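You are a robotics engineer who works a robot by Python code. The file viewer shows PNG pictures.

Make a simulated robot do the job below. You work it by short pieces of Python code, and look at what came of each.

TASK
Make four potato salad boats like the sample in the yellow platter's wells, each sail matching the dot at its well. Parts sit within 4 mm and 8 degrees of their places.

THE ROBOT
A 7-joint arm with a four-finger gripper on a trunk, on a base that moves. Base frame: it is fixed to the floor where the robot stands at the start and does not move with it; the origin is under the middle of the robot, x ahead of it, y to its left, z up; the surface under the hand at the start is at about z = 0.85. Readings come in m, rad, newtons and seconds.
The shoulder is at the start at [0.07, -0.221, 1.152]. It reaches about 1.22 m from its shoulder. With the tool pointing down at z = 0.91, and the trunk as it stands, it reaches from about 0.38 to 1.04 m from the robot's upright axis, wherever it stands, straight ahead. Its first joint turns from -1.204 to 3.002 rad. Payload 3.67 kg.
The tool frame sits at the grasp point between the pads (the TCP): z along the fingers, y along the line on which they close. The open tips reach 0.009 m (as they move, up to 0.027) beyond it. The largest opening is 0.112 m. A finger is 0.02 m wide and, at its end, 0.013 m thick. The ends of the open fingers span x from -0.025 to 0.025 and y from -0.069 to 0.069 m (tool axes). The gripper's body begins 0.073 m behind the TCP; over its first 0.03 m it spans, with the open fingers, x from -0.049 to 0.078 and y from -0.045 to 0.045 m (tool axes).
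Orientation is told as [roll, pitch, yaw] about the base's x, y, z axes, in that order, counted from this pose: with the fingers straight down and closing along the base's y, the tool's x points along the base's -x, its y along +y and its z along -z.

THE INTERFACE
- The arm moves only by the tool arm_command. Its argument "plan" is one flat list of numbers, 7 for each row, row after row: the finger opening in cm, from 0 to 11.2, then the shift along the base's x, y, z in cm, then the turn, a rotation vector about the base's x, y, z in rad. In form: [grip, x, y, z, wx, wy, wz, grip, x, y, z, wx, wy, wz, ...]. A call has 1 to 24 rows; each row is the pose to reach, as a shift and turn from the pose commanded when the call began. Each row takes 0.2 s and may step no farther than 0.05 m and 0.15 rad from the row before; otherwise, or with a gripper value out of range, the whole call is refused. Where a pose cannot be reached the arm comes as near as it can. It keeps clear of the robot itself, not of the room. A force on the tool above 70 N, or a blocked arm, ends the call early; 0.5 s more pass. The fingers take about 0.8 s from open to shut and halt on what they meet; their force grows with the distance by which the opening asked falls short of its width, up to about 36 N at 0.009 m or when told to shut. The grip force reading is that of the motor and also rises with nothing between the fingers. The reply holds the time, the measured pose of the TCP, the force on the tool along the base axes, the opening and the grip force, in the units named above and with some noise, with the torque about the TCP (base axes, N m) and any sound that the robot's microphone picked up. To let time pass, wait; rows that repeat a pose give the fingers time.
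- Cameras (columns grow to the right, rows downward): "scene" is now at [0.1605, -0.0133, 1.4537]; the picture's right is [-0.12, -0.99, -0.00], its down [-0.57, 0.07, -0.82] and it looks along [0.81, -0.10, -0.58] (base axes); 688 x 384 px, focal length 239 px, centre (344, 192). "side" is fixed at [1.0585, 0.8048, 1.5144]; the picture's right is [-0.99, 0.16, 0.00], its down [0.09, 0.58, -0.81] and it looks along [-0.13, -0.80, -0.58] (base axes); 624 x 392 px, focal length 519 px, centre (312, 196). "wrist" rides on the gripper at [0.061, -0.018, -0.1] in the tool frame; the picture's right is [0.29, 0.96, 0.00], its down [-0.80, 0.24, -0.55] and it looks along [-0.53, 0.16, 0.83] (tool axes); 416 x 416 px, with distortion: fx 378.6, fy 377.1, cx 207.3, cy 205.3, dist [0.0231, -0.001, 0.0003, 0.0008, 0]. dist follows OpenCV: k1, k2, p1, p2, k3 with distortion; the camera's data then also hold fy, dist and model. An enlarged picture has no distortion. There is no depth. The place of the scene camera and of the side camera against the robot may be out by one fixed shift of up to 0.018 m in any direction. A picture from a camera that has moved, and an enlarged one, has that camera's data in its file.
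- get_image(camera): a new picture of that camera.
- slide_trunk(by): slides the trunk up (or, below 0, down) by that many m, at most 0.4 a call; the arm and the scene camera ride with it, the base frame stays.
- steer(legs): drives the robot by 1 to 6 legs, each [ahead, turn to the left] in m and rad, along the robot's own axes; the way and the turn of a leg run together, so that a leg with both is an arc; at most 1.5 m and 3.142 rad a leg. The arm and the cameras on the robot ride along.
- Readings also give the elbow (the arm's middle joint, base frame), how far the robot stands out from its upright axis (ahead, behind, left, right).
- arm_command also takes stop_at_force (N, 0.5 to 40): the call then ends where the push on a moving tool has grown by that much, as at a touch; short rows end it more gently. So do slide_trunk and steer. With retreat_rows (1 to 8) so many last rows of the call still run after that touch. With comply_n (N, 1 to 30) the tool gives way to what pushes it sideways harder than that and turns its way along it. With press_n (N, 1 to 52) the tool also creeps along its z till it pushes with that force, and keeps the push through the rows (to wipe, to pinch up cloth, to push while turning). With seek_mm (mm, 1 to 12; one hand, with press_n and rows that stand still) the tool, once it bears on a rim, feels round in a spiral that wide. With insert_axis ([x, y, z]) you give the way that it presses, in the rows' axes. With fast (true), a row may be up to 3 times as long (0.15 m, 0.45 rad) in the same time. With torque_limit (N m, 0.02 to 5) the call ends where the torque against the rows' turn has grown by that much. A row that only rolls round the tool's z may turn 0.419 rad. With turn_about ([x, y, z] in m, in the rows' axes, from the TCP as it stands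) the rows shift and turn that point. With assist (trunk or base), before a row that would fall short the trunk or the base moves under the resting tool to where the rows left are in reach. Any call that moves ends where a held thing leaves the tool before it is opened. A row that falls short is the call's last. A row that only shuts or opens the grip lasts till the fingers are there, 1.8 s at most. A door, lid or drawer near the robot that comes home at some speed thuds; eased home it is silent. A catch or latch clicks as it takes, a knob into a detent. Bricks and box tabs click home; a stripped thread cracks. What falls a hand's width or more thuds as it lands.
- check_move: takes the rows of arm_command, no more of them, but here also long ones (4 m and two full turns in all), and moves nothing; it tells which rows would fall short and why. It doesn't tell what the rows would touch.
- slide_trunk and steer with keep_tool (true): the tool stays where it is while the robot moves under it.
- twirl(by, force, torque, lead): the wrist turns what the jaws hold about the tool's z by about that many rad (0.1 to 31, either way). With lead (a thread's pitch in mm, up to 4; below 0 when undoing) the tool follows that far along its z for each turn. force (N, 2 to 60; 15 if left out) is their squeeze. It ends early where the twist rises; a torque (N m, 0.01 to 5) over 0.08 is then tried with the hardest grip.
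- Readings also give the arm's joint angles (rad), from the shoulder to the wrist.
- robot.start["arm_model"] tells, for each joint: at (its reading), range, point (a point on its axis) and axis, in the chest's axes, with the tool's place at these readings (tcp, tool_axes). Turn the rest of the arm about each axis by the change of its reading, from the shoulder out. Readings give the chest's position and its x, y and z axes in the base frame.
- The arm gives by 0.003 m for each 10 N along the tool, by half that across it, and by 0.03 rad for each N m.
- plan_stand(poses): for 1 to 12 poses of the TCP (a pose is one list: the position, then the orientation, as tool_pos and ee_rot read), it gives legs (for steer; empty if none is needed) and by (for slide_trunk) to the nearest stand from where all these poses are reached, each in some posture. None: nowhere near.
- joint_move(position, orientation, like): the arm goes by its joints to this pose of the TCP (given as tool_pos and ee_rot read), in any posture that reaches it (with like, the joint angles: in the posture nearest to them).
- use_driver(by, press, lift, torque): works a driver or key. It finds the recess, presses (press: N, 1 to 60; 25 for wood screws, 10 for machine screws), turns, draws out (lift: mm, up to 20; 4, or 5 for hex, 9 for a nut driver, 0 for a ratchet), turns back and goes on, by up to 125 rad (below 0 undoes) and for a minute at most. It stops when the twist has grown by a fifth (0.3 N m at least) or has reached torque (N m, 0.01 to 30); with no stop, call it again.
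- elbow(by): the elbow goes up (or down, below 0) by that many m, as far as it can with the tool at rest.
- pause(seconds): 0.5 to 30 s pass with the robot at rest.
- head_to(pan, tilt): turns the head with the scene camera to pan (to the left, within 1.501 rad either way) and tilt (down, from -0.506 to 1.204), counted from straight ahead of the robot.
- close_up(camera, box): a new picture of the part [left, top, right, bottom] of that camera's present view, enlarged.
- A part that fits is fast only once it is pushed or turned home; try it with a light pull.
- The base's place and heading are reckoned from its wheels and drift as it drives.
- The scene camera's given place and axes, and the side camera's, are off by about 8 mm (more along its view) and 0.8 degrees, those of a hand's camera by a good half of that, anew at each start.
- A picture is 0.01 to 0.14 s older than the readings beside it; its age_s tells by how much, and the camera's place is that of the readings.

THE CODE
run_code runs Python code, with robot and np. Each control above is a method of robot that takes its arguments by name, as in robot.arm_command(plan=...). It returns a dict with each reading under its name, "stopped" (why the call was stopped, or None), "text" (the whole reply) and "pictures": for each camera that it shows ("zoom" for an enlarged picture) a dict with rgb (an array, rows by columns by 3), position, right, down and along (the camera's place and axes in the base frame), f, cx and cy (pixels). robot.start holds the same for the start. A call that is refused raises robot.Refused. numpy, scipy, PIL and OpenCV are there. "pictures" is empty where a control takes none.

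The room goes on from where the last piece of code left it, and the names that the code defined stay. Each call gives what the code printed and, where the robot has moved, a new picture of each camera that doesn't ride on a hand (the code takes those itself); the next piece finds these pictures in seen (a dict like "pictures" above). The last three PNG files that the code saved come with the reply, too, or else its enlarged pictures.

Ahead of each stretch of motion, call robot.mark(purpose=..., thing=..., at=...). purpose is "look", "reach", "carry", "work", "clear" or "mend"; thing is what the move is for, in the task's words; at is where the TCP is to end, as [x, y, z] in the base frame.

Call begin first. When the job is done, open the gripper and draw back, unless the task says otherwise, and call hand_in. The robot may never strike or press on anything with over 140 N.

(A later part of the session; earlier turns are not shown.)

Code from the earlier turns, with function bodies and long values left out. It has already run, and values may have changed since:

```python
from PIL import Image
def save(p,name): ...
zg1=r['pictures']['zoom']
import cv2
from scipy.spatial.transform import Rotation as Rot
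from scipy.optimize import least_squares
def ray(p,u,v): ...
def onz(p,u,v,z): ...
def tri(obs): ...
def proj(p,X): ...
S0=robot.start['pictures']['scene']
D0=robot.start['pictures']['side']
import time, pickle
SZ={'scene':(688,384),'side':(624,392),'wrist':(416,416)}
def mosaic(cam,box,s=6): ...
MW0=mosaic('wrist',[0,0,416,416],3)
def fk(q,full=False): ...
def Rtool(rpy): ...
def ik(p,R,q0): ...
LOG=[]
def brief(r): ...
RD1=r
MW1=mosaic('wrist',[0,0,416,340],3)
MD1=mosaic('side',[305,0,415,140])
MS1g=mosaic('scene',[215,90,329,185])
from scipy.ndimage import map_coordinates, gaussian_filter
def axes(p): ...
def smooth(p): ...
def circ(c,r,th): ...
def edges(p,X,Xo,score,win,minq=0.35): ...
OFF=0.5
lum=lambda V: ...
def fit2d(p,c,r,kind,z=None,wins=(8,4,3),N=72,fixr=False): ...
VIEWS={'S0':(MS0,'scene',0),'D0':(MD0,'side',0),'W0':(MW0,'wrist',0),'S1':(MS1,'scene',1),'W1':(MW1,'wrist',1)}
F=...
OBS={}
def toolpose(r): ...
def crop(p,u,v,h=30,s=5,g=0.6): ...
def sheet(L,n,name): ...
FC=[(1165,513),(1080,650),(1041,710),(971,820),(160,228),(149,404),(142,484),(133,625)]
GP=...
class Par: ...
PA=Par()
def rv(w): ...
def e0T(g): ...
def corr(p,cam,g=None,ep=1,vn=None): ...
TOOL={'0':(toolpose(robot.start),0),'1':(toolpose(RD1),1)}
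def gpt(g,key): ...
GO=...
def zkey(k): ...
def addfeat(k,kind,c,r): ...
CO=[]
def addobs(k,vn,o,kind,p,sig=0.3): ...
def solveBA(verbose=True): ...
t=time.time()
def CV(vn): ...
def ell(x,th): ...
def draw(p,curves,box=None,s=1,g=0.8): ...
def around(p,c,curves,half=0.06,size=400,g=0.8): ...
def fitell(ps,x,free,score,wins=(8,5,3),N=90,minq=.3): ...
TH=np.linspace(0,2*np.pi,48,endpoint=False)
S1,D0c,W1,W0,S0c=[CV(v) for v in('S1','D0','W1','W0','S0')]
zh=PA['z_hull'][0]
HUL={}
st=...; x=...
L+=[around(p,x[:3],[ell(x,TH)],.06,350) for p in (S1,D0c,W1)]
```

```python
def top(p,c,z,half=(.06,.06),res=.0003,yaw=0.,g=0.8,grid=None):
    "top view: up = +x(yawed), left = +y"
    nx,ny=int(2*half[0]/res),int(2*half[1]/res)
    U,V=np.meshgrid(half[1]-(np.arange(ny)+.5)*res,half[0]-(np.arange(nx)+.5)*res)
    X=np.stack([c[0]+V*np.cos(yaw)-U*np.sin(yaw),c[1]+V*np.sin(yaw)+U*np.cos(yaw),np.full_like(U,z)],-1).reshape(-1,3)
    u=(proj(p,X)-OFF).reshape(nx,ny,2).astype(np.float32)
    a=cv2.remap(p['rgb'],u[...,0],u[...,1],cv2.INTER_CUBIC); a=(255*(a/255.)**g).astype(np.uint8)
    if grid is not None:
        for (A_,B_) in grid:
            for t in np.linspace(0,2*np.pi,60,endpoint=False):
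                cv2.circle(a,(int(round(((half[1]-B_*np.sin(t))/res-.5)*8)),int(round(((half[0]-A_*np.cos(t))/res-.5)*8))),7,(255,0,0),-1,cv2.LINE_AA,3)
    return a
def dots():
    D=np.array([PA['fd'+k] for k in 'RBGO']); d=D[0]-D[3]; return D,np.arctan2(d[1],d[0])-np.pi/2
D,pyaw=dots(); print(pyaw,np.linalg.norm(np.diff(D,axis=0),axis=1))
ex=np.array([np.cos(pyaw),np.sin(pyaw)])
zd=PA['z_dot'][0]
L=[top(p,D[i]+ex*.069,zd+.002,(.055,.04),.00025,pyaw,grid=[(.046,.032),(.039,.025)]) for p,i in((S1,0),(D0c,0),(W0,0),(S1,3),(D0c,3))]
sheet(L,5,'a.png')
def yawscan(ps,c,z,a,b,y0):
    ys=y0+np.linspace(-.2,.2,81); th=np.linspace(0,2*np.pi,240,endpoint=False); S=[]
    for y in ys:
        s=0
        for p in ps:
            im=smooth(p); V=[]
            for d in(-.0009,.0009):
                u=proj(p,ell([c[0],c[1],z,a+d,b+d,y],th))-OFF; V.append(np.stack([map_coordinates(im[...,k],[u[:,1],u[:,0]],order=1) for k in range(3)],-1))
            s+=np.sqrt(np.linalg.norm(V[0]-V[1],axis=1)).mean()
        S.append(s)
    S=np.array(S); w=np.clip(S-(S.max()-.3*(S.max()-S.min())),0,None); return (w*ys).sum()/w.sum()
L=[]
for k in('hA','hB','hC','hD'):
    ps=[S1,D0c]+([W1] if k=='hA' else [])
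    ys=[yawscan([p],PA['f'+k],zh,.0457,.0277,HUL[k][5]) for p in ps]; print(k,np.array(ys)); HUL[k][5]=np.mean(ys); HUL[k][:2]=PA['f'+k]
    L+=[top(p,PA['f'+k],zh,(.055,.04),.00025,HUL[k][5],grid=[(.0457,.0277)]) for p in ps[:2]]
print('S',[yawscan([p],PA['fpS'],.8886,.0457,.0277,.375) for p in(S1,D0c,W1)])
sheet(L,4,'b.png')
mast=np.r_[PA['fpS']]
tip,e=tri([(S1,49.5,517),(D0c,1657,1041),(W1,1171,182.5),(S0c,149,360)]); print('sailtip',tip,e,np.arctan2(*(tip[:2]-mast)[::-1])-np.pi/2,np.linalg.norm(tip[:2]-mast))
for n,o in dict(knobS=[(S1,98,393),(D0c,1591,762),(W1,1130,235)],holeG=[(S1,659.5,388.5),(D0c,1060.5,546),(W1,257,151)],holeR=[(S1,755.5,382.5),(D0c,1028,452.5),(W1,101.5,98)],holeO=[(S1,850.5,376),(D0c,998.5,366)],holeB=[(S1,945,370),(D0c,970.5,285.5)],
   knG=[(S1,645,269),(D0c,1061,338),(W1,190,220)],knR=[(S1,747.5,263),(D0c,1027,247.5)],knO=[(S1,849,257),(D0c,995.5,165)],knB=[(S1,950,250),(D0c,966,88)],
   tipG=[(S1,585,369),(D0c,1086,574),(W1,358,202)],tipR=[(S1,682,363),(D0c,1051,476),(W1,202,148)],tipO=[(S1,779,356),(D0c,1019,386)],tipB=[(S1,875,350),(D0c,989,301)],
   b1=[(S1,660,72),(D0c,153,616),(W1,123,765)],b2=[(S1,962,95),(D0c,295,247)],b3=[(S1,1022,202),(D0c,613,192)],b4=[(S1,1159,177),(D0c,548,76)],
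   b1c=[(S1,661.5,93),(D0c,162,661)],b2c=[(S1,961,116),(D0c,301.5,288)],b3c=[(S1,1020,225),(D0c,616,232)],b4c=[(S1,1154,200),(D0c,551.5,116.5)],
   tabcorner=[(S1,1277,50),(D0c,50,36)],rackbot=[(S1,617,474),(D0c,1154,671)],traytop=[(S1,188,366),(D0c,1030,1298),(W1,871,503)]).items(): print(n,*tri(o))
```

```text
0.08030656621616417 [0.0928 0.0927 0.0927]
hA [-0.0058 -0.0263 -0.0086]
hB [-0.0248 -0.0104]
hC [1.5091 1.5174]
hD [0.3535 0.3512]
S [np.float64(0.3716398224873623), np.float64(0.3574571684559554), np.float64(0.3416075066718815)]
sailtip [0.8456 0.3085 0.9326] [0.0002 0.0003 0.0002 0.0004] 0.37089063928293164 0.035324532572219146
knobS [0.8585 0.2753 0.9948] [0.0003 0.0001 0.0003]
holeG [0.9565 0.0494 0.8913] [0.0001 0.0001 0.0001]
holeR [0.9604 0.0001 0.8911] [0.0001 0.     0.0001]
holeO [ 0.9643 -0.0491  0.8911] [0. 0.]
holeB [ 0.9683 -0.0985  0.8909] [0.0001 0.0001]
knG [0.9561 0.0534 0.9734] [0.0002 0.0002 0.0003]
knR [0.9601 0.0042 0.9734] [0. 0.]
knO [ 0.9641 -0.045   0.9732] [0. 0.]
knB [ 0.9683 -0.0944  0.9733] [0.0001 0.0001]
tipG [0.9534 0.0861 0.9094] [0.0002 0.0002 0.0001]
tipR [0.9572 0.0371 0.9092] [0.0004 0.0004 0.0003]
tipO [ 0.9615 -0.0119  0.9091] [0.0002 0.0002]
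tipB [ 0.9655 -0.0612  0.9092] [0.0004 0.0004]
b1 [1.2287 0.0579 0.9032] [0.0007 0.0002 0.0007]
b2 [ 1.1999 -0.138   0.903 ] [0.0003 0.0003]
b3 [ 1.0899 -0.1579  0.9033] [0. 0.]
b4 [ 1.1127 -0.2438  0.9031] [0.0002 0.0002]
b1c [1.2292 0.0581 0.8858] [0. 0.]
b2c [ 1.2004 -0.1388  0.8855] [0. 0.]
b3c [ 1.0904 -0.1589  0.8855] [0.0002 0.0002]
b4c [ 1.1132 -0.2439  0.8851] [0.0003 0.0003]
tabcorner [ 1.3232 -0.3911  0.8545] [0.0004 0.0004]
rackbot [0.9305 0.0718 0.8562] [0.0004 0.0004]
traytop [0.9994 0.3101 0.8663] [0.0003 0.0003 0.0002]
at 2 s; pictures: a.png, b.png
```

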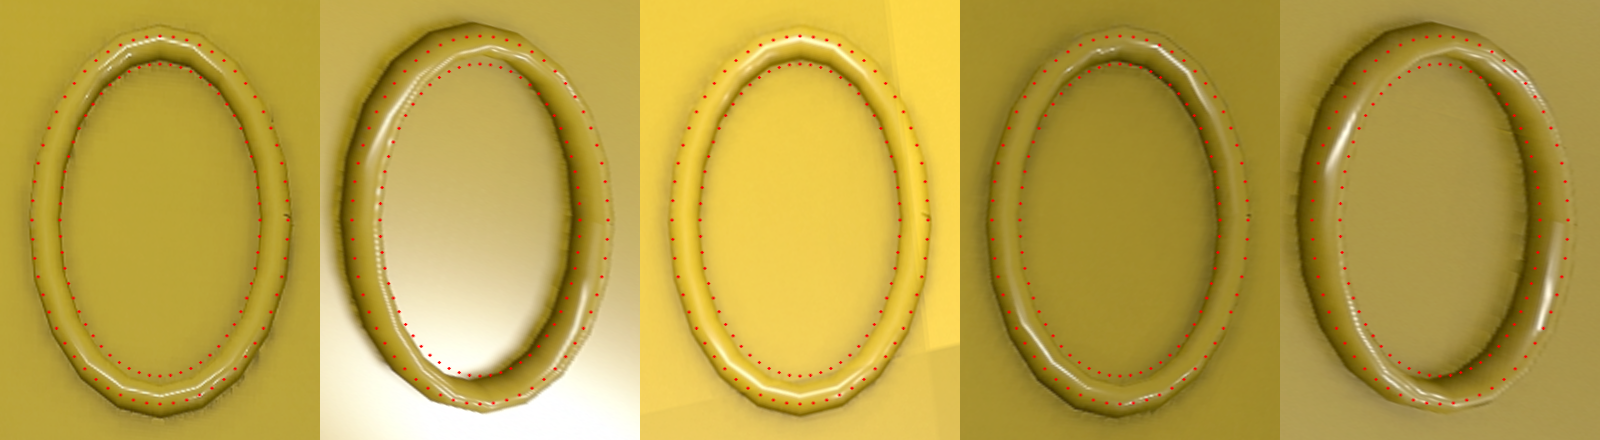

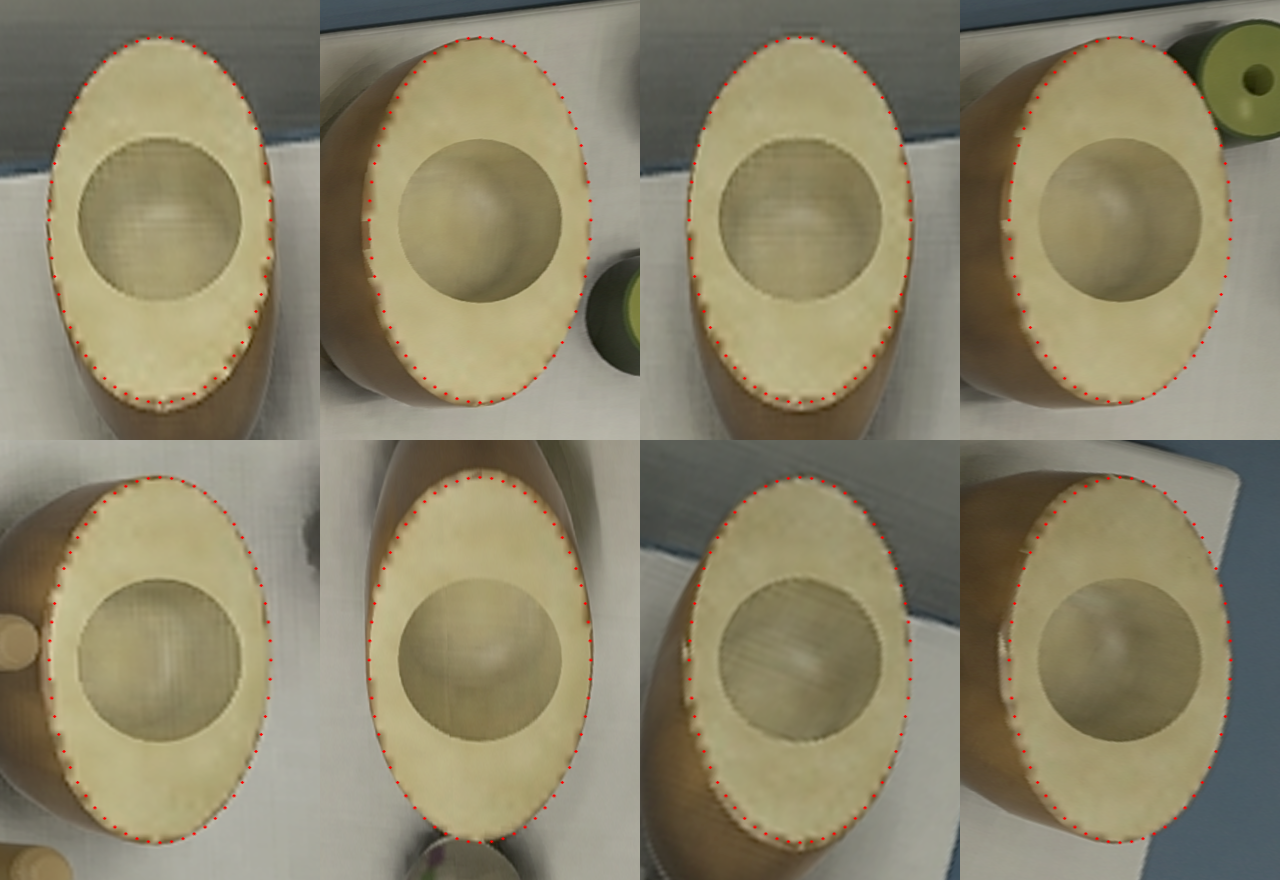

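```python
za=robot.close_up(camera='scene',box=[520,230,688,324])['pictures']['zoom']
zb=robot.close_up(camera='side',box=[130,70,210,150])['pictures']['zoom']
zc=robot.close_up(camera='scene',box=[200,20,330,150])['pictures']['zoom']
zd_=robot.close_up(camera='side',box=[235,130,360,255])['pictures']['zoom']
Image.fromarray(np.vstack([draw(za,[],g=.6),draw(zc,[],g=.5)])).save('a.png'); Image.fromarray(draw(zb,[],g=.6)).save('b.png')
Image.fromarray(draw(S0,[],(300,220,560,300),4,.6)).save('c.png')
```

```text
at 2 s; pictures: a.png, b.png, c.png
```

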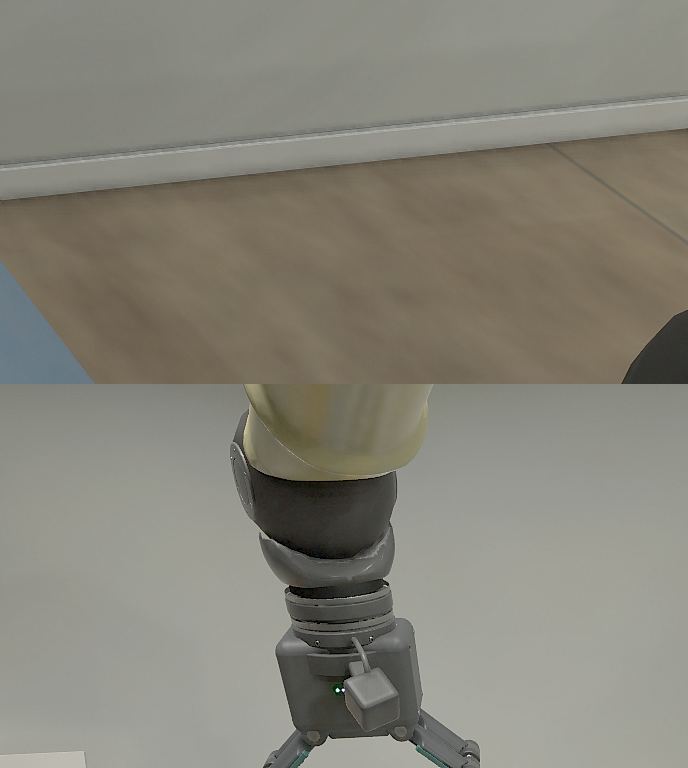

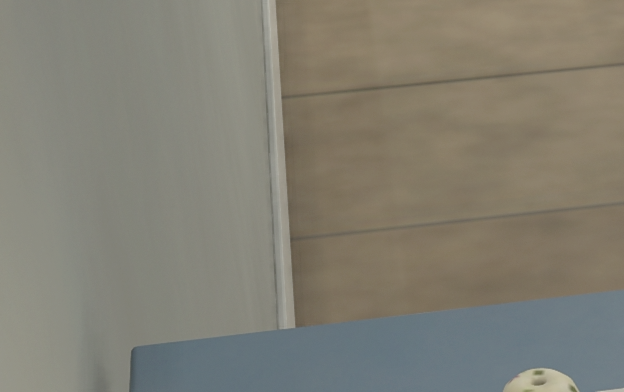

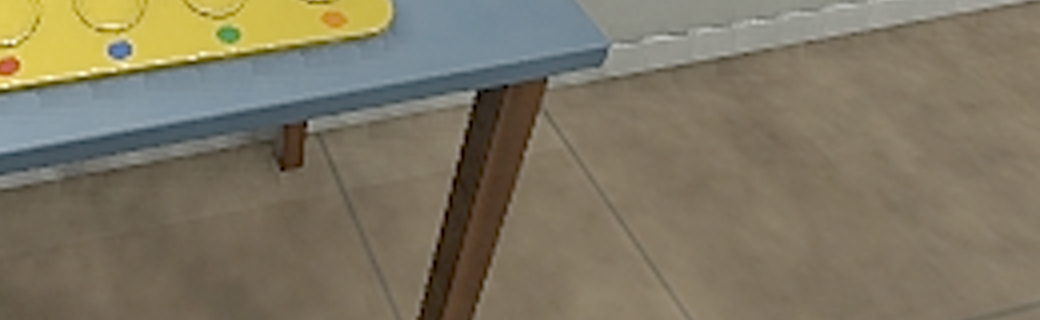

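```python
zac=corr(za,'scene');zbc=corr(zb,'side');S0f=corr(S0,'scene',ep=0);zcc=corr(zc,'scene')
P=np.array([onz(zac,0,200,0),onz(zac,688,128,0),onz(zbc,296,327,0),onz(zbc,276,0,0),onz(S0f,300+0/4,220+189/4,0),onz(S0f,300+320/4,220+132/4,0),onz(S0f,300+1000/4,220+6/4,0)])
print(P); c=np.polyfit(P[:,1],P[:,0],1); print('skirting foot x=',c,P[:,0]-np.polyval(c,P[:,1]))
E=np.array([onz(S1,1277,50,.8555),onz(S1,0,132,.8555),onz(D0c,50,36,.8555),onz(D0c,8,1000,.8555)]); print(E,np.polyfit(E[:,1],E[:,0],1))
print('skirt top',onz(zac,0,165,0.08),onz(zbc,279,328,0.08),onz(zac,0,165,0.09),onz(zbc,279,328,0.09))
t,R=toolpose(RD1)
for z in(-.15,-.18,-.2215): print(z,proj(zcc,t+R@[0,0,z]),np.linalg.norm(t+R@[0,0,z]-zcc['position'])/zcc['f'])
D1c=corr(MD1,'side')
for u,v in((57,145),(57,290),(627,100),(580,192)):
    o,d=ray(D1c,u,v); o=R.T@(o-t); d=R.T@d
    print([o+d*(y-o[1])/d[1] for y in(-.018,.018)])
```

```text
[[ 1.4235 -1.1843  0.    ]
 [ 1.5576 -2.4943  0.    ]
 [ 1.4931 -1.9847 -0.    ]
 [ 1.6002 -3.0279  0.    ]
 [ 1.2869  0.1753  0.    ]
 [ 1.3448 -0.4272  0.    ]
 [ 1.5081 -1.9902  0.    ]]
skirting foot x= [-0.0992  1.3043] [ 0.0018  0.006  -0.008  -0.0044 -0.     -0.0018  0.0065]
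[[ 1.321  -0.39    0.8555]
 [ 1.2327  0.5123  0.8555]
 [ 1.323  -0.3899  0.8555]
 [ 1.2661  0.1614  0.8555]] [-0.0993  1.2831]
skirt top [ 1.4338 -1.157   0.08  ] [ 1.4885 -1.8369  0.08  ] [ 1.4264 -1.1484  0.09  ] [ 1.4855 -1.8184  0.09  ]
-0.15 [[341.9527 225.7215]] 0.0006979509109555142
-0.18 [[331.8852 172.8814]] 0.0006897404295911313
-0.2215 [[316.5005  92.133 ]] 0.0006825959199999656
[array([-0.0476, -0.018 , -0.1181]), array([-0.0576,  0.018 , -0.1298])]
[array([-0.0474, -0.018 , -0.0866]), array([-0.0573,  0.018 , -0.1001])]
[array([ 0.0831, -0.018 , -0.1179]), array([ 0.0658,  0.018 , -0.1296])]
[array([ 0.0741, -0.018 , -0.0982]), array([ 0.0574,  0.018 , -0.111 ])]
at 2 s; pictures: none, as the robot has not moved
```

```python
CMD=dict(p=np.array([0.9002,0.1551,1.177]),R=Rtool([0,-0.0005,0.1137]),g=11.2)
def tipz(w): return -0.0794+np.sqrt(0.0553**2-(w/2+0.012-0.0278)**2)+0.0507
def rounded(W,rad):
    W=[np.array(w,float) for w in W]; out=[W[0]]
    for i in range(1,len(W)-1):
        a,b,c=W[i-1],W[i],W[i+1]; la,lc=np.linalg.norm(b-a),np.linalg.norm(c-b)
        rr=rad[i-1] if np.ndim(rad) else rad
        ra,rc=(rr if np.ndim(rr) else (rr,rr))
        ra=min(ra,la*(1 if i==1 else .5)); rc=min(rc,lc*(1 if i==len(W)-2 else .5))
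        p0=b+(a-b)/la*ra; p2=b+(c-b)/lc*rc
        out+=[(1-t)**2*p0+2*t*(1-t)*b+t*t*p2 for t in np.linspace(0,1,25)]
    out.append(W[-1]); return np.array(out)
def path(W,R1=None,g1=None,rad=0.06,vmax=0.047,acc=0.016,dec=0.014,turn=(.12,.85),gwin=(.15,.7),start=None):
    st=start or (CMD['p'],CMD['R'],CMD['g']); p0,R0_,g0=st
    R1=R0_ if R1 is None else R1; g1=g0 if g1 is None else g1
    P=rounded([p0]+list(W),rad); s=np.r_[0,np.cumsum(np.linalg.norm(np.diff(P,axis=0),axis=1))]; Lg=s[-1]
    w=Rot.from_matrix(R1@R0_.T).as_rotvec()
    ss=np.linspace(0,Lg,800); sm=(ss[1:]+ss[:-1])/2
    v=np.minimum(vmax,np.minimum(np.sqrt(2*acc*sm),np.sqrt(2*dec*(Lg-sm))))
    ang=np.linalg.norm(w)
    if ang>1e-6:
        vm=0.14*(turn[1]-turn[0])*Lg/ang; v=np.where((sm>turn[0]*Lg-vm)&(sm<turn[1]*Lg+vm),np.minimum(v,vm),v)
    T_=np.r_[0,np.cumsum(np.diff(ss)/v)]; n=max(1,int(np.ceil(T_[-1])))
    sk=np.interp(np.arange(1,n+1)/n*T_[-1],T_,ss); rows=[]
    for x in sk:
        u=np.clip((x/Lg-turn[0])/(turn[1]-turn[0]),0,1); gg=g1 if x/Lg>=gwin[0] else g0
        rows.append((np.array([np.interp(x,s,P[:,k]) for k in range(3)]),rv(w*u)@R0_,gg))
    return rows
def flat(rows):
    pl=[]
    for p,R,g in rows: pl+=[float(g),*map(float,(p-CMD['p'])*100),*map(float,Rot.from_matrix(R@CMD['R'].T).as_rotvec())]
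    return pl
LAST=RD1
def run(rows,**kw):
    global LAST
    while rows:
        part,rows=rows[:24],rows[24:]
        r=robot.arm_command(plan=flat(part),**kw); LOG.append(r); LAST=r
        if r['stopped']:
            t,R=toolpose(r); CMD.update(p=t,R=R); brief(r); print(r['text']); return r
        CMD.update(p=part[-1][0].copy(),R=part[-1][1].copy(),g=part[-1][2])
    brief(r); t,R=toolpose(r); print('   err mm',np.round((t-CMD['p'])*1000,1),'mrad',np.round(Rot.from_matrix(R@CMD['R'].T).as_rotvec()*1000,1))
    extra=[l for l in r['text'].split('\n') if l.split(':')[0] not in('time_s','tool_pos','ee_rot','contact_force','torque','grip_width','finger_force','joint angles','elbow','trunk travel left (down, up)','robot x, y, heading','stands out','chest position','chest axes','head pan, tilt')]
    if extra: print('   ',extra)
    return r
hov=np.r_[PA['fhA'],0.955]
rows=path([hov+[0,0,.10],hov],Rtool([0,0,-0.012]),7.2,rad=.09)
print(len(rows),robot.check_move(plan=flat(rows))['text'])
robot.mark(purpose='reach',thing='potato half',at=list(map(float,hov)))
r=run(rows); print(r['text'])
MW2=mosaic('wrist',[0,0,416,416],2); save(MW2,'a.png')
```

```text
12 every row is in reach
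t 5.2 pos [1.1912 0.1466 0.9546] rot [-0.002  0.003 -0.011] F [-0.4, 0.0, 0.1] w 0.0722 ff 0.0 stop None
   err mm [-0.5  1.  -0.4] mrad [-2.  3.  1.]
    ["joints allow a turn about the tool's z of: [1.571, -3.84]"]
time_s: 5.2
tool_pos: [1.1912, 0.1466, 0.9546]
ee_rot: [-0.002, 0.003, -0.011]
contact_force: [-0.4, 0.0, 0.1]
torque: [-0.02, 0.0, -0.02]
grip_width: 0.0722
finger_force: 0.0
joint angles: [2.138, -0.182, 0.25, 1.117, -0.134, -1.023, 0.482]
elbow: [0.809, -0.0407, 1.3981]
joints allow a turn about the tool's z of: [1.571, -3.84]
trunk travel left (down, up): [-0.6, 0.24]
robot x, y, heading: [0.2808, 0.0146, 0.111]
stands out: [0.985, 0.28, 0.3, 0.3]
chest position: [0.2808, 0.0173, 1.1523]
chest axes: [[0.9935, 0.114, -0.0001], [-0.114, 0.9935, -0.0001], [0.0001, 0.0001, 1.0]]
head pan, tilt: [-0.119, 0.618]
at 5 s; pictures: scene, side, a.png
```

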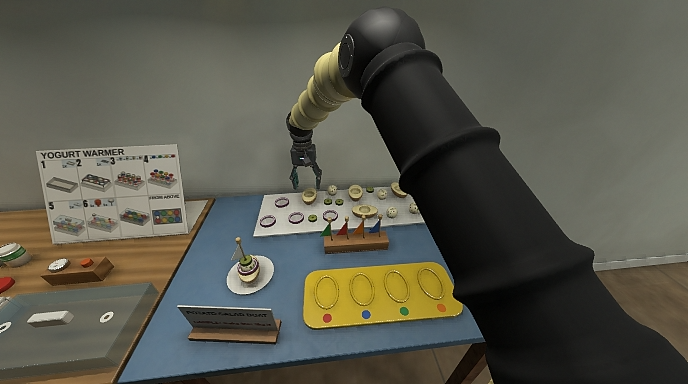

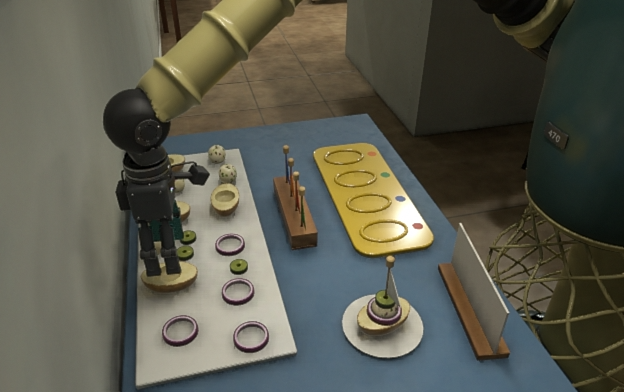

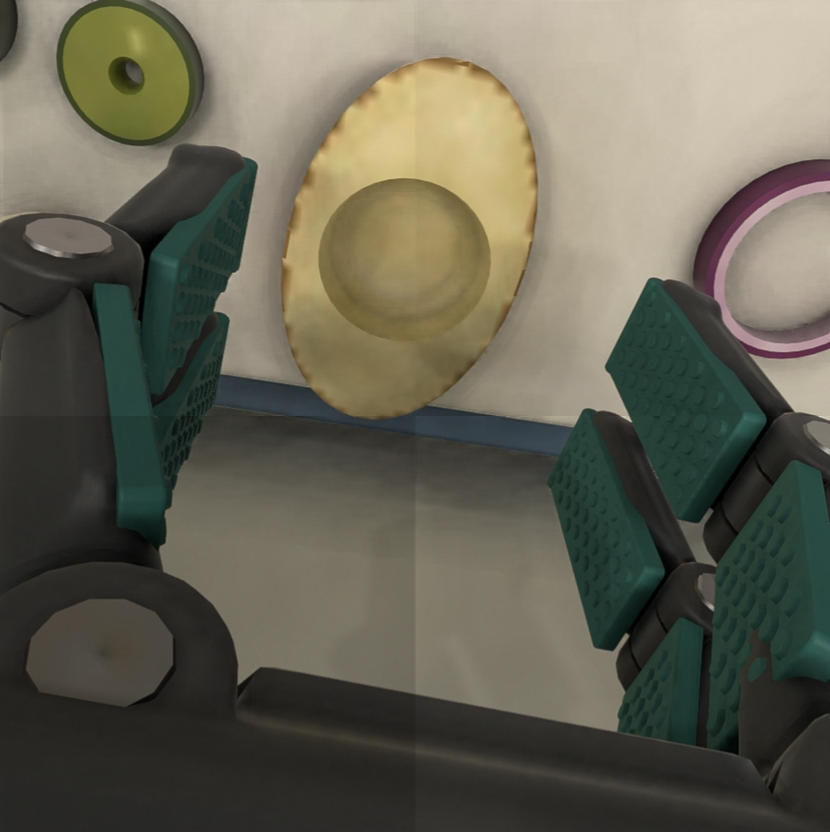

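```python
KIND={k:v[0] for k,v in F.items()}
def fpos(k): return np.r_[PA['f'+k],PA[zkey(k)]]
def addview(vn,p,cam,feats,wins=(14,7,4,3),sig=.4):
    smooth(p); VIEWS[vn]=(p,cam,1); q=corr(p,cam)
    for k in feats:
        kind=KIND[k]; o=fit2d(q,fpos(k),PA['r_'+kind[:3]][0],kind,wins=wins)
        if o is None or o['n']<25: print(k,'fail'); continue
        print(vn,k,'d mm',np.round((o['c']-fpos(k))[:2]*1000,2),'r',round(o['r'],5),o['n'],round(o['rms'],2))
        addobs(k,vn,o,kind,q,sig if o['n']>55 else sig*2.5)
def screws(tn,r,show=True):
    t,R=toolpose(r); TOOL[tn]=((t,R),1); g=PA.__getitem__
    keys=[('scr',a,b) for a in(-1,1) for b in(0,1)]; X=np.array([t+R@gpt(g,k) for k in keys])
    u=proj(corr(D0,'side'),X.mean(0))[0]; l,tp=np.clip(u[0]-52,0,520),np.clip(u[1]-32.6,0,326)
    p=robot.close_up(camera='side',box=[float(l),float(tp),float(l+104),float(tp+65.33)])['pictures']['zoom']; q=corr(p,'side'); U=proj(q,X)
    G=p['rgb'].astype(np.float32).mean(-1); s=0.00105*p['f']/np.linalg.norm(X.mean(0)-q['position'])
    Dg=cv2.GaussianBlur(G,(0,0),s*1.3)-cv2.GaussianBlur(G,(0,0),s*.55)
    best=max(((sum(Dg[int(b+dy),int(a+dx)] for a,b in U),dx,dy) for dx in range(-12,13) for dy in range(-12,13)))
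    VIEWS['D'+tn]=(p,'side',1); out=[]
    for k,(a,b) in zip(keys,U+best[1:]):
        a,b=int(a),int(b); w=Dg[b-3:b+4,a-3:a+4]; w=np.clip(w-.5*w.max(),0,None); yy,xx=np.mgrid[-3:4,-3:4]
        uu,vv=a+.5+(w*xx).sum()/w.sum(),b+.5+(w*yy).sum()/w.sum(); GO.append(('D'+tn,tn,k,uu,vv,.8)); out.append(crop(p,uu,vv,15,4))
    print('screw shift px',best[1:]); return out
addview('W2',MW2,'wrist',['hA','p2','r1'])
L=screws('2',r); sheet(L,4,'a.png')
sd=solveBA()
```

```text
W2 hA d mm [ 1.48 -1.65] r 0.02015 54 0.13
W2 p2 d mm [ 2.05 -0.33] r 0.01411 72 0.07
W2 r1 d mm [ 2.33 -2.82] r 0.02395 37 0.19
screw shift px (7, -5)
rms circ [0.1971 0.3134 0.3087] grip 0.2279869552617221
scene [ 0.0107  0.0155  0.0065 -0.0009 -0.0002  0.0063] +- [0.0008 0.0008 0.001  0.0008 0.0012 0.0011]
side [ 0.0045  0.009   0.0068  0.0013 -0.0031 -0.0061] +- [0.0011 0.0008 0.001  0.0005 0.0013 0.0008]
wrist [-0.0005  0.     -0.0086  0.0062 -0.0028  0.0012] +- [0.0003 0.0004 0.0007 0.001  0.0011 0.0014]
e0 [ 0.0021 -0.0006  0.0034] +- [0.0006 0.0007 0.0008]
tip [0.0563 0.009  0.0001] +- [0.0003 0.0005 0.0002]
scr [ 0.0189  0.041  -0.0867 -0.1286] +- [0.0001 0.0007 0.0008 0.0008]
pin1 [ 0.0261  0.0691 -0.0397] +- [0.0003 0.0002 0.0007]
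pin2 [ 0.0264  0.028  -0.0778] +- [0.0005 0.0002 0.0007]
fdR [0.7272 0.0516] +- [0.0005 0.0005]
z_dot [0.8617] +- [0.0009]
r_dot [0.0109] +- [0.]
fdB [ 0.7346 -0.042 ] +- [0.0006 0.0005]
fdG [ 0.7419 -0.1356] +- [0.0007 0.0006]
fdO [ 0.7492 -0.2292] +- [0.0008 0.0007]
fr1 [1.1733 0.2499] +- [0.0003 0.0004]
z_ring [0.8705] +- [0.0008]
r_rin [0.0245] +- [0.0001]
fr2 [1.0657 0.2779] +- [0.0003 0.0004]
fr3 [1.0822 0.1803] +- [0.0003 0.0004]
fr4 [1.0924 0.0583] +- [0.0003 0.0004]
fp1 [1.0785 0.1207] +- [0.0003 0.0004]
z_pk [0.8703] +- [0.0008]
r_pk [0.0145] +- [0.]
fp2 [1.1743 0.0703] +- [0.0004 0.0005]
fp3 [1.1711 0.0261] +- [0.0004 0.0005]
fp4 [ 1.2532 -0.1011] +- [0.0006 0.0007]
fhA [1.1938 0.1436] +- [0.0004 0.0004]
z_hull [0.8895] +- [0.0008]
r_hol [0.0207] +- [0.0001]
fhB [ 1.2125 -0.0382] +- [0.0005 0.0005]
fhC [ 1.0977 -0.0657] +- [0.0005 0.0005]
fhD [ 1.229  -0.2166] +- [0.0007 0.0007]
fpS [0.8577 0.2758] +- [0.0004 0.0004]
z_pS [0.917] +- [0.0008]
at 5 s; pictures: a.png
```

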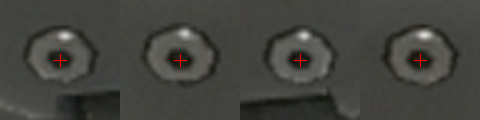

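```python
CAMT=np.array([0.0618,-0.0191,-0.0998]); CAMR=None
def camrel(r,p):
    t,R=toolpose(r); return R.T@(p['position']-t),R.T@axes(p)
CR=[camrel(robot.start,MW0),camrel(RD1,MW1),camrel(r,MW2)]
for c in CR: print(c[0],Rot.from_matrix(c[1]).as_rotvec())
def besttool(r,p):
    "mean of the tool reading and the one implied by the wrist camera's given place"
    t,R=toolpose(r); ct=np.mean([c[0] for c in CR],0); cr=Rot.from_matrix([c[1] for c in CR]).mean().as_matrix()
    R2=axes(p)@cr.T; Rm=Rot.from_matrix([R,R2]).mean().as_matrix(); t2=p['position']-Rm@ct
    return (t+t2)/2,Rm
t,R=besttool(r,MW2); ERR=t-CMD['p']; print(ERR)
tg=np.r_[PA['fhA'],PA['z_hull'][0]-0.0145+tipz(.056)]
robot.mark(purpose='reach',thing='potato half',at=list(map(float,tg)))
rows=path([tg-ERR],Rtool([0.001,-0.002,-0.013]),acc=.012,dec=.01)
rows+=[(rows[-1][0],rows[-1][1],5.2)]
r=run(rows)
def wshot(box=(0,0,416,416),s=None):
    p=robot.close_up(camera='wrist',box=list(map(float,box)))['pictures']['zoom'] if s is None else mosaic('wrist',box,s)
    smooth(p); return p
def zshot(cam,c,s=6):
    base=robot.get_image(camera=cam)['pictures'][cam] if cam!='side' else D0
    u=proj(corr(base,cam),c)[0]; W,H=SZ[cam]; bw,bh=W/s,H/s
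    l,tp=np.clip(u[0]-bw/2,0,W-bw),np.clip(u[1]-bh/2,0,H-bh)
    p=robot.close_up(camera=cam,box=[float(l),float(tp),float(l+bw),float(tp+bh)])['pictures']['zoom']; smooth(p); return p
def show(ps,name='a.png',g=.75):
    ims=[draw(p,[],g=g) if isinstance(p,dict) else p for p in ps]; H=max(i.shape[0] for i in ims)
    Image.fromarray(np.hstack([np.pad(i,((0,H-i.shape[0]),(0,0),(0,0))) for i in ims])).save(name)
w=wshot(); CR.append(camrel(r,w)); zs=zshot('scene',tg-[0,0,.01]); show([w,zs,zshot('side',tg-[0,0,.01])])
```

```text
[ 0.0619 -0.0189 -0.1001] [-0.5033 -0.3753  1.2374]
[ 0.0618 -0.0193 -0.0996] [-0.5034 -0.3727  1.2391]
[ 0.0615 -0.0187 -0.1   ] [-0.505  -0.3752  1.2401]
[-0.0003  0.0011 -0.0003]
t 6.9 pos [1.1954 0.1465 0.9134] rot [ 0.029 -0.002 -0.01 ] F [1.6, 7.4, 23.3] w 0.054 ff 6.6 stop None
   err mm [ 1.3  3.9 12.8] mrad [28.  -0.3  3.1]
    ["joints allow a turn about the tool's z of: [1.745, -3.84]"]
at 7 s; pictures: scene, side, a.png
```

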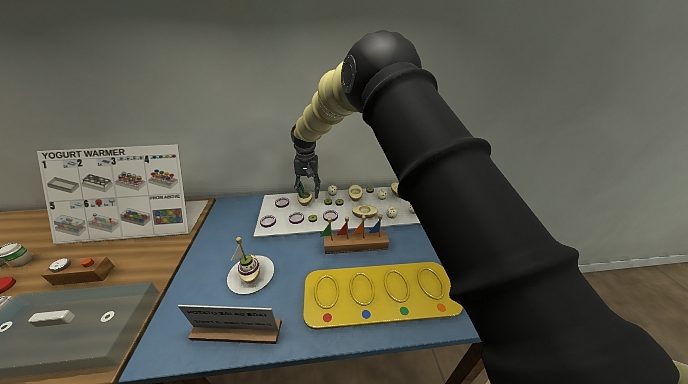

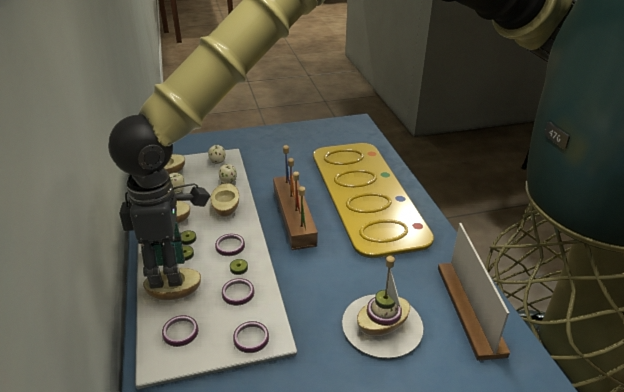

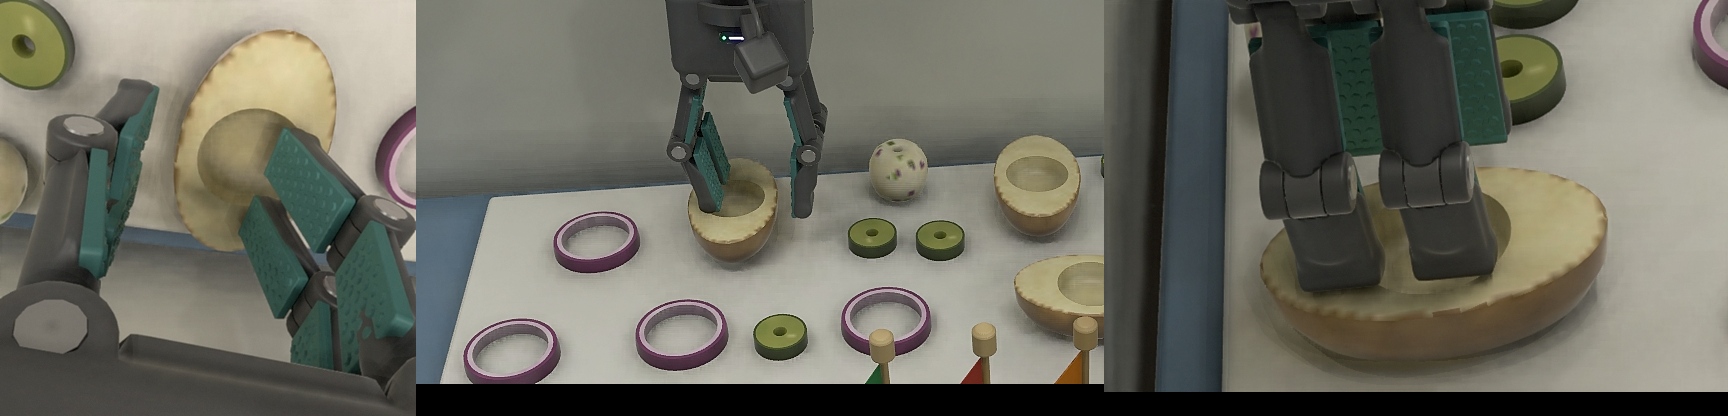

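```python
print(r['text']); print(np.round(np.array(flat(rows)).reshape(-1,7),3))
p0=CMD['p'].copy()
robot.mark(purpose='mend',thing='potato half',at=list(map(float,p0+[0,0.015,0.04])))
rows=[(p0+[0,0,.012],CMD['R'],5.2),(p0+[0,0,.026],CMD['R'],5.2),(p0+[0,.003,.036],CMD['R'],5.2),(p0+[0,.010,.04],CMD['R'],7.6),(p0+[0,.015,.04],CMD['R'],7.6)]
r=run(rows); w=wshot(); CR.append(camrel(r,w)); zs=zshot('scene',tg-[0,0,.01]); zd=zshot('side',tg-[0,0,.01]); show([w,zs,zd])
```

```text
time_s: 6.9
tool_pos: [1.1954, 0.1465, 0.9134]
ee_rot: [0.029, -0.002, -0.01]
contact_force: [1.6, 7.4, 23.3]
torque: [0.77, 0.25, -0.05]
grip_width: 0.054
finger_force: 6.6
joint angles: [2.084, -0.173, 0.248, 1.11, -0.129, -0.963, 0.469]
elbow: [0.8229, -0.046, 1.3731]
joints allow a turn about the tool's z of: [1.745, -3.84]
trunk travel left (down, up): [-0.6, 0.24]
robot x, y, heading: [0.2808, 0.0146, 0.113]
stands out: [0.988, 0.28, 0.3, 0.3]
chest position: [0.278, 0.0176, 1.1525]
chest axes: [[0.9934, 0.1144, 0.0015], [-0.1144, 0.9934, -0.0002], [-0.0015, 0.0001, 1.0]]
head pan, tilt: [-0.119, 0.618]
[[ 7.2   -0.227  0.28   4.941 -0.001  0.002  0.001]
 [ 7.2   -0.161  0.199  3.514 -0.001  0.001  0.001]
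 [ 7.2   -0.074  0.091  1.611 -0.     0.     0.   ]
 [ 7.2   -0.019  0.024  0.419  0.     0.     0.   ]
 [ 7.2    0.     0.     0.     0.     0.     0.   ]
 [ 5.2    0.     0.     0.     0.     0.     0.   ]]
t 8.4 pos [1.1942 0.1574 0.94  ] rot [-0.001  0.002 -0.012] F [0.4, 0.0, -0.4] w 0.0755 ff 0.1 stop None
   err mm [ 0.1 -0.2 -0.6] mrad [-1.9  4.   1. ]
    ["joints allow a turn about the tool's z of: [1.571, -3.84]"]
at 8 s; pictures: scene, side, a.png
```

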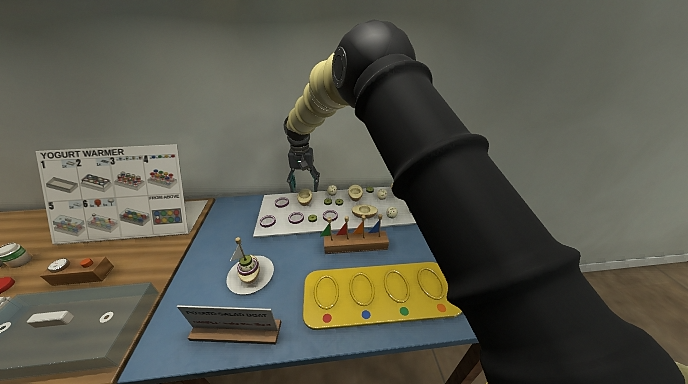

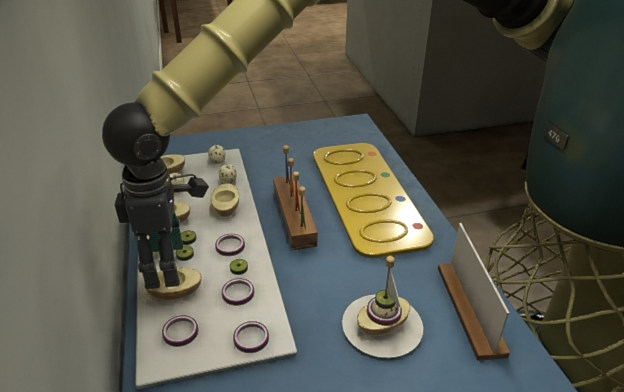

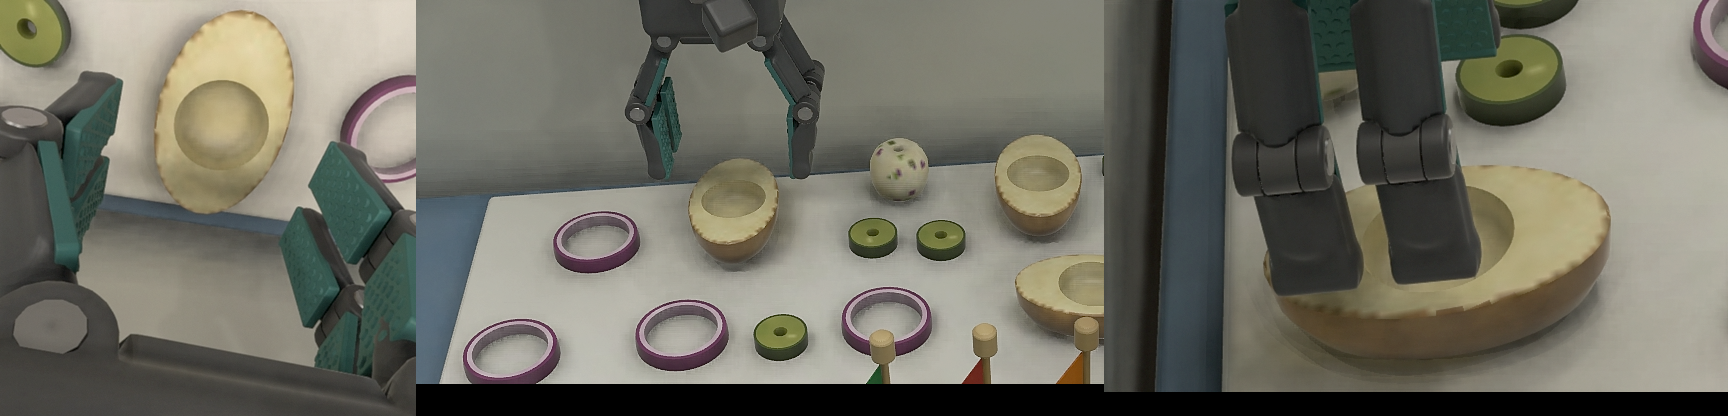

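```python
def meas(p,cam,c,kind,wins=(12,6,3),r=None,fixr=False):
    q=corr(p,cam); r=PA['r_'+kind[:3]][0] if r is None else r
    return fit2d(q,c,r,kind,wins=wins,fixr=fixr)
zh=PA['z_hull'][0]
wq=corr(w,'wrist'); c0=onz(wq,221,125,zh)
for p,cam in((w,'wrist'),(zs,'scene'),(zd,'side')):
    o=meas(p,cam,c0,'hol',wins=(5,3,3))
    print(cam,o['c'],o['r'],o['n'],o['rms'],yawscan([corr(p,cam)],c0,zh,.0461,.028,0.)) if o else None
o=meas(w,'wrist',c0,'hol',wins=(5,3,3)); yw=yawscan([wq],o['c'],zh,.0461,.028,0.)
t,R=besttool(r,w); ERR=t-CMD['p']; print(ERR)
tg=np.r_[o['c'][:2],zh-0.0145+tipz(.056)]
robot.mark(purpose='reach',thing='potato half',at=list(map(float,tg)))
rows=path([tg-ERR+[0,0,.025],tg-ERR],Rtool([0.001,-0.002,yw]),rad=.012,acc=.010,dec=.008,turn=(0,.5))
r=run(rows); w=wshot(); CR.append(camrel(r,w)); zs=zshot('scene',tg-[0,0,.01]); zd=zshot('side',tg-[0,0,.01]); show([w,zs,zd]); print(len(rows))
```

```text
wrist [1.187  0.16   0.8895] 0.020716569050991257 56 0.07724265803871727 0.03780296639046848
scene [1.1875 0.1602 0.8895] 0.020718777189760687 55 0.13607430012099325 0.04107195080129134
side [1.1858 0.16   0.8895] 0.019630780079896368 24 0.41598283983479417 -0.02366436024012817
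[ 0.0001 -0.0002 -0.0007]
t 9.7 pos [1.1872 0.161  0.9028] rot [0.    0.002 0.067] F [-0.2, 0.2, 0.1] w 0.0755 ff 0.0 stop None
   err mm [0.3 0.8 1.9] mrad [-1.3  3.9 -3.1]
    ["joints allow a turn about the tool's z of: [1.745, -3.84]"]
5
at 10 s; pictures: scene, side, a.png
```

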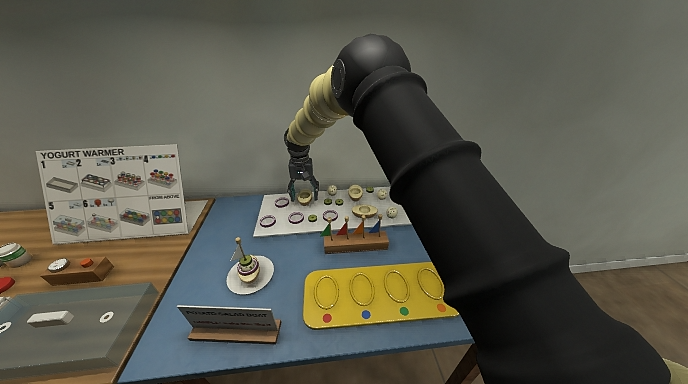

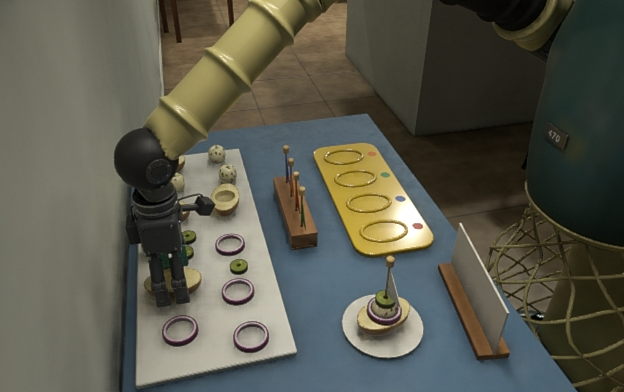

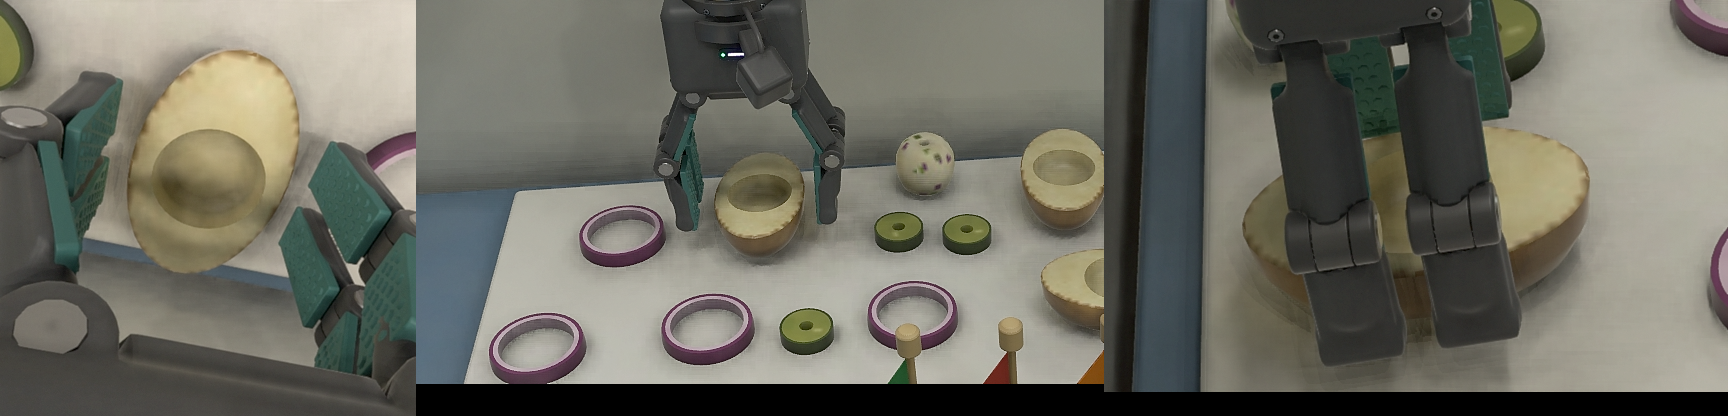

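```python
for c in CR: print(c[0],Rot.from_matrix(c[1]).as_rotvec())
CT=np.mean([c[0] for c in CR[:3]],0); CRm=Rot.from_matrix([c[1] for c in CR[:3]]).mean().as_matrix()
def camtool(p):
    R=axes(p)@CRm.T; return p['position']-R@CT,R
for i in range(3):
    w=wshot(); t,R=camtool(w); print((t-CMD['p'])*1000,Rot.from_matrix(R@CMD['R'].T).as_rotvec()*1000,w['age_s'])
def sat(V): return (V[...,0]-V[...,2])/(V[...,0]+V[...,2]+1)*200
def hullfit(w,c0,yaw,z=None,wins=(10,5,3),free=[0,1,5]):
    return fitell([corr(w,'wrist')],[c0[0],c0[1],c0[2],.0463,.0283,yaw],free,sat,wins=wins)
o=meas(w,'wrist',[1.187,.16,zh],'hol',wins=(5,3,3)); x,*st=hullfit(w,o['c'],.04,free=[0,1,3,4,5]); print(o['c'],o['r'],x,st)
robot.mark(purpose='reach',thing='potato half',at=list(map(float,CMD['p'])))
r=run([(CMD['p'],Rtool([0.001,-0.002,x[5]]),7.6),(CMD['p'],Rtool([0.001,-0.002,x[5]]),5.2)] if abs(x[5]-.07)>.06 else [(CMD['p'],CMD['R'],5.2)])
w=wshot(); t,R=camtool(w); o=meas(w,'wrist',[1.187,.16,zh],'hol',wins=(5,3,3)); x,*st=hullfit(w,o['c'],.04); print(R.T@(o['c']-t),o['r'],x,st)
show([draw(corr(w,'wrist'),[ell(x,TH)]),zshot('scene',tg-[0,0,.01])])
```

```text
[ 0.0619 -0.0189 -0.1001] [-0.5033 -0.3753  1.2374]
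[ 0.0618 -0.0193 -0.0996] [-0.5034 -0.3727  1.2391]
[ 0.0615 -0.0187 -0.1   ] [-0.505  -0.3752  1.2401]
[ 0.0614 -0.0191 -0.1   ] [-0.5032 -0.375   1.2407]
[ 0.0616 -0.0191 -0.0998] [-0.5046 -0.3754  1.2383]
[ 0.0621 -0.0185 -0.0989] [-0.5058 -0.3762  1.2387]
[0.1232 1.2488 1.0268] [-0.6052  1.595  -3.2535] 0.049
[0.1232 1.2488 1.0268] [-0.6052  1.595  -3.2535] 0.049
[0.1232 1.2488 1.0268] [-0.6052  1.595  -3.2535] 0.049
[1.1868 0.1605 0.8895] 0.020604574144045103 [1.1863 0.1604 0.8895 0.0463 0.0285 0.0448] [89, 90, 0.31572388544167135]
t 10.2 pos [1.1876 0.1608 0.9027] rot [0.    0.002 0.067] F [0.2, 0.5, 0.5] w 0.0566 ff 14.8 stop None
   err mm [0.7 0.6 1.8] mrad [-1.3  3.9 -3.1]
    ['mean force: [-0.03, -0.08, 0.36]', "joints allow a turn about the tool's z of: [1.745, -3.84]"]
[0.0006 0.     0.0123] 0.020595612568053086 [1.1863 0.1612 0.8895 0.0463 0.0283 0.0449] [74, 88, 0.41636873680670095]
at 10 s; pictures: scene, side, a.png
```

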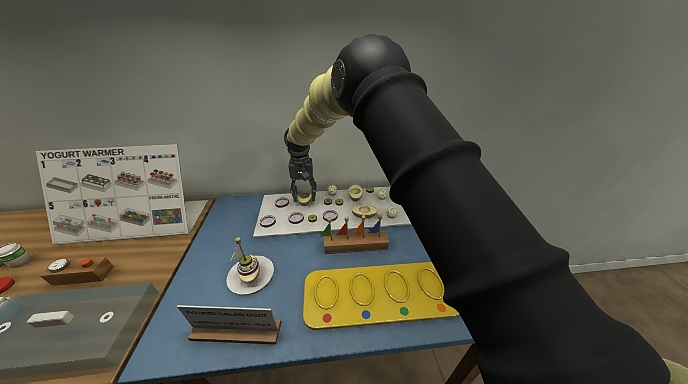

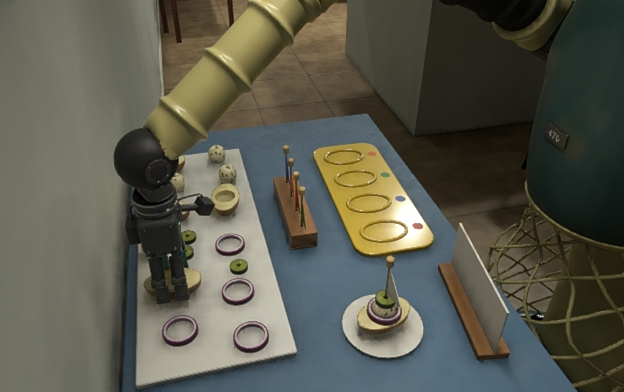

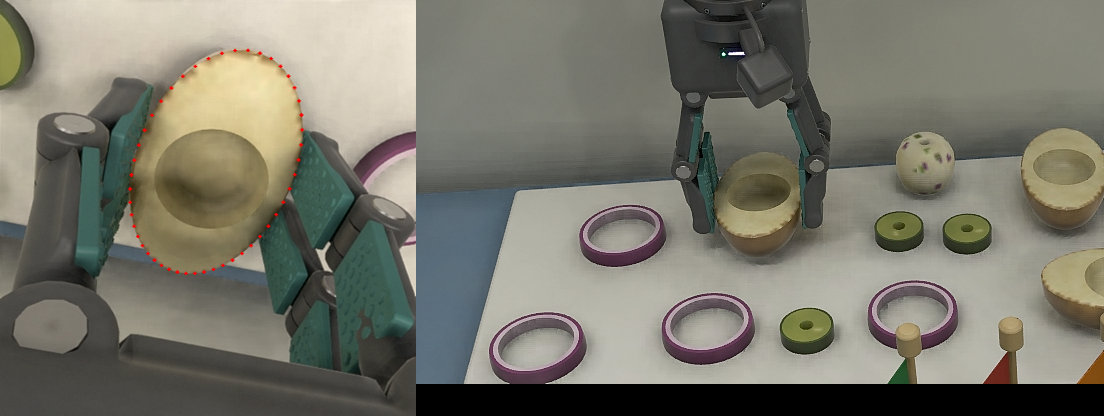

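```python
def wells():
    D,pyaw=dots(); ex=np.array([np.cos(pyaw),np.sin(pyaw)]); return D+ex*WOFF,pyaw
WOFF=.0695
WL,pyaw=wells(); print(WL,pyaw)
HELD=dict(c=R.T@(o['c']-t),yaw=x[5]-np.arctan2(-R[1,0],-R[0,0]))
print(HELD)
def yawof(R): return np.arctan2(-R[1,0],-R[0,0])
ZT=0.860; HH=zh-ZT
Rw=Rtool([0,0,pyaw-HELD['yaw']]); dest=np.r_[WL[0],PA['z_dot'][0]+HH]-Rw@HELD['c']
hov=dest+[0,0,.028]; p0=CMD['p']
robot.mark(purpose='carry',thing='potato half',at=list(map(float,dest)))
rows=path([[p0[0],p0[1],1.04],[hov[0],hov[1],1.04],hov],Rw,rad=[(.10,.12),(.10,.085)])
print(len(rows),robot.check_move(plan=flat(rows))['text'])
r=run(rows); w=wshot(); t,R=camtool(w); print((t-CMD['p'])*1000)
L=screws('3',r); S1,D0c=CV('S1'),CV('D0')
wq=corr(w,'wrist'); zd0=PA['z_dot'][0]
show([draw(wq,[ell([*WL[0],zd0+.002,.044,.029,pyaw],TH),circ(t+R@HELD['c'],.0207,TH)]),zshot('scene',hov-[0,0,.03]),zshot('side',hov-[0,0,.04])])
sheet([top(p,WL[i],zd0+.002,(.055,.04),.00025,pyaw,grid=[(.0485,.033),(.040,.025)]) for p,i in((S1,0),(CV('W0'),0),(wq,0),(S1,3))],4,'b.png')
```

```text
[[ 0.7965  0.0571]
 [ 0.8038 -0.0366]
 [ 0.8112 -0.1301]
 [ 0.8185 -0.2237]] 0.07821568185100314
{'c': array([0.0006, 0.    , 0.0123]), 'yaw': np.float64(-0.02194184325471081)}
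16 every row is in reach
t 13.8 pos [0.7971 0.0579 0.93  ] rot [0.    0.002 0.1  ] F [0.3, 0.6, -1.5] w 0.0566 ff 14.7 stop None
   err mm [-0.   0.8 -1.5] mrad [-0.2  2.  -0.2]
    ["joints allow a turn about the tool's z of: [0.524, -4.538]"]
[ 0.313   1.8493 -0.0556]
screw shift px (-1, -2)
at 14 s; pictures: scene, side, a.png, b.png
```

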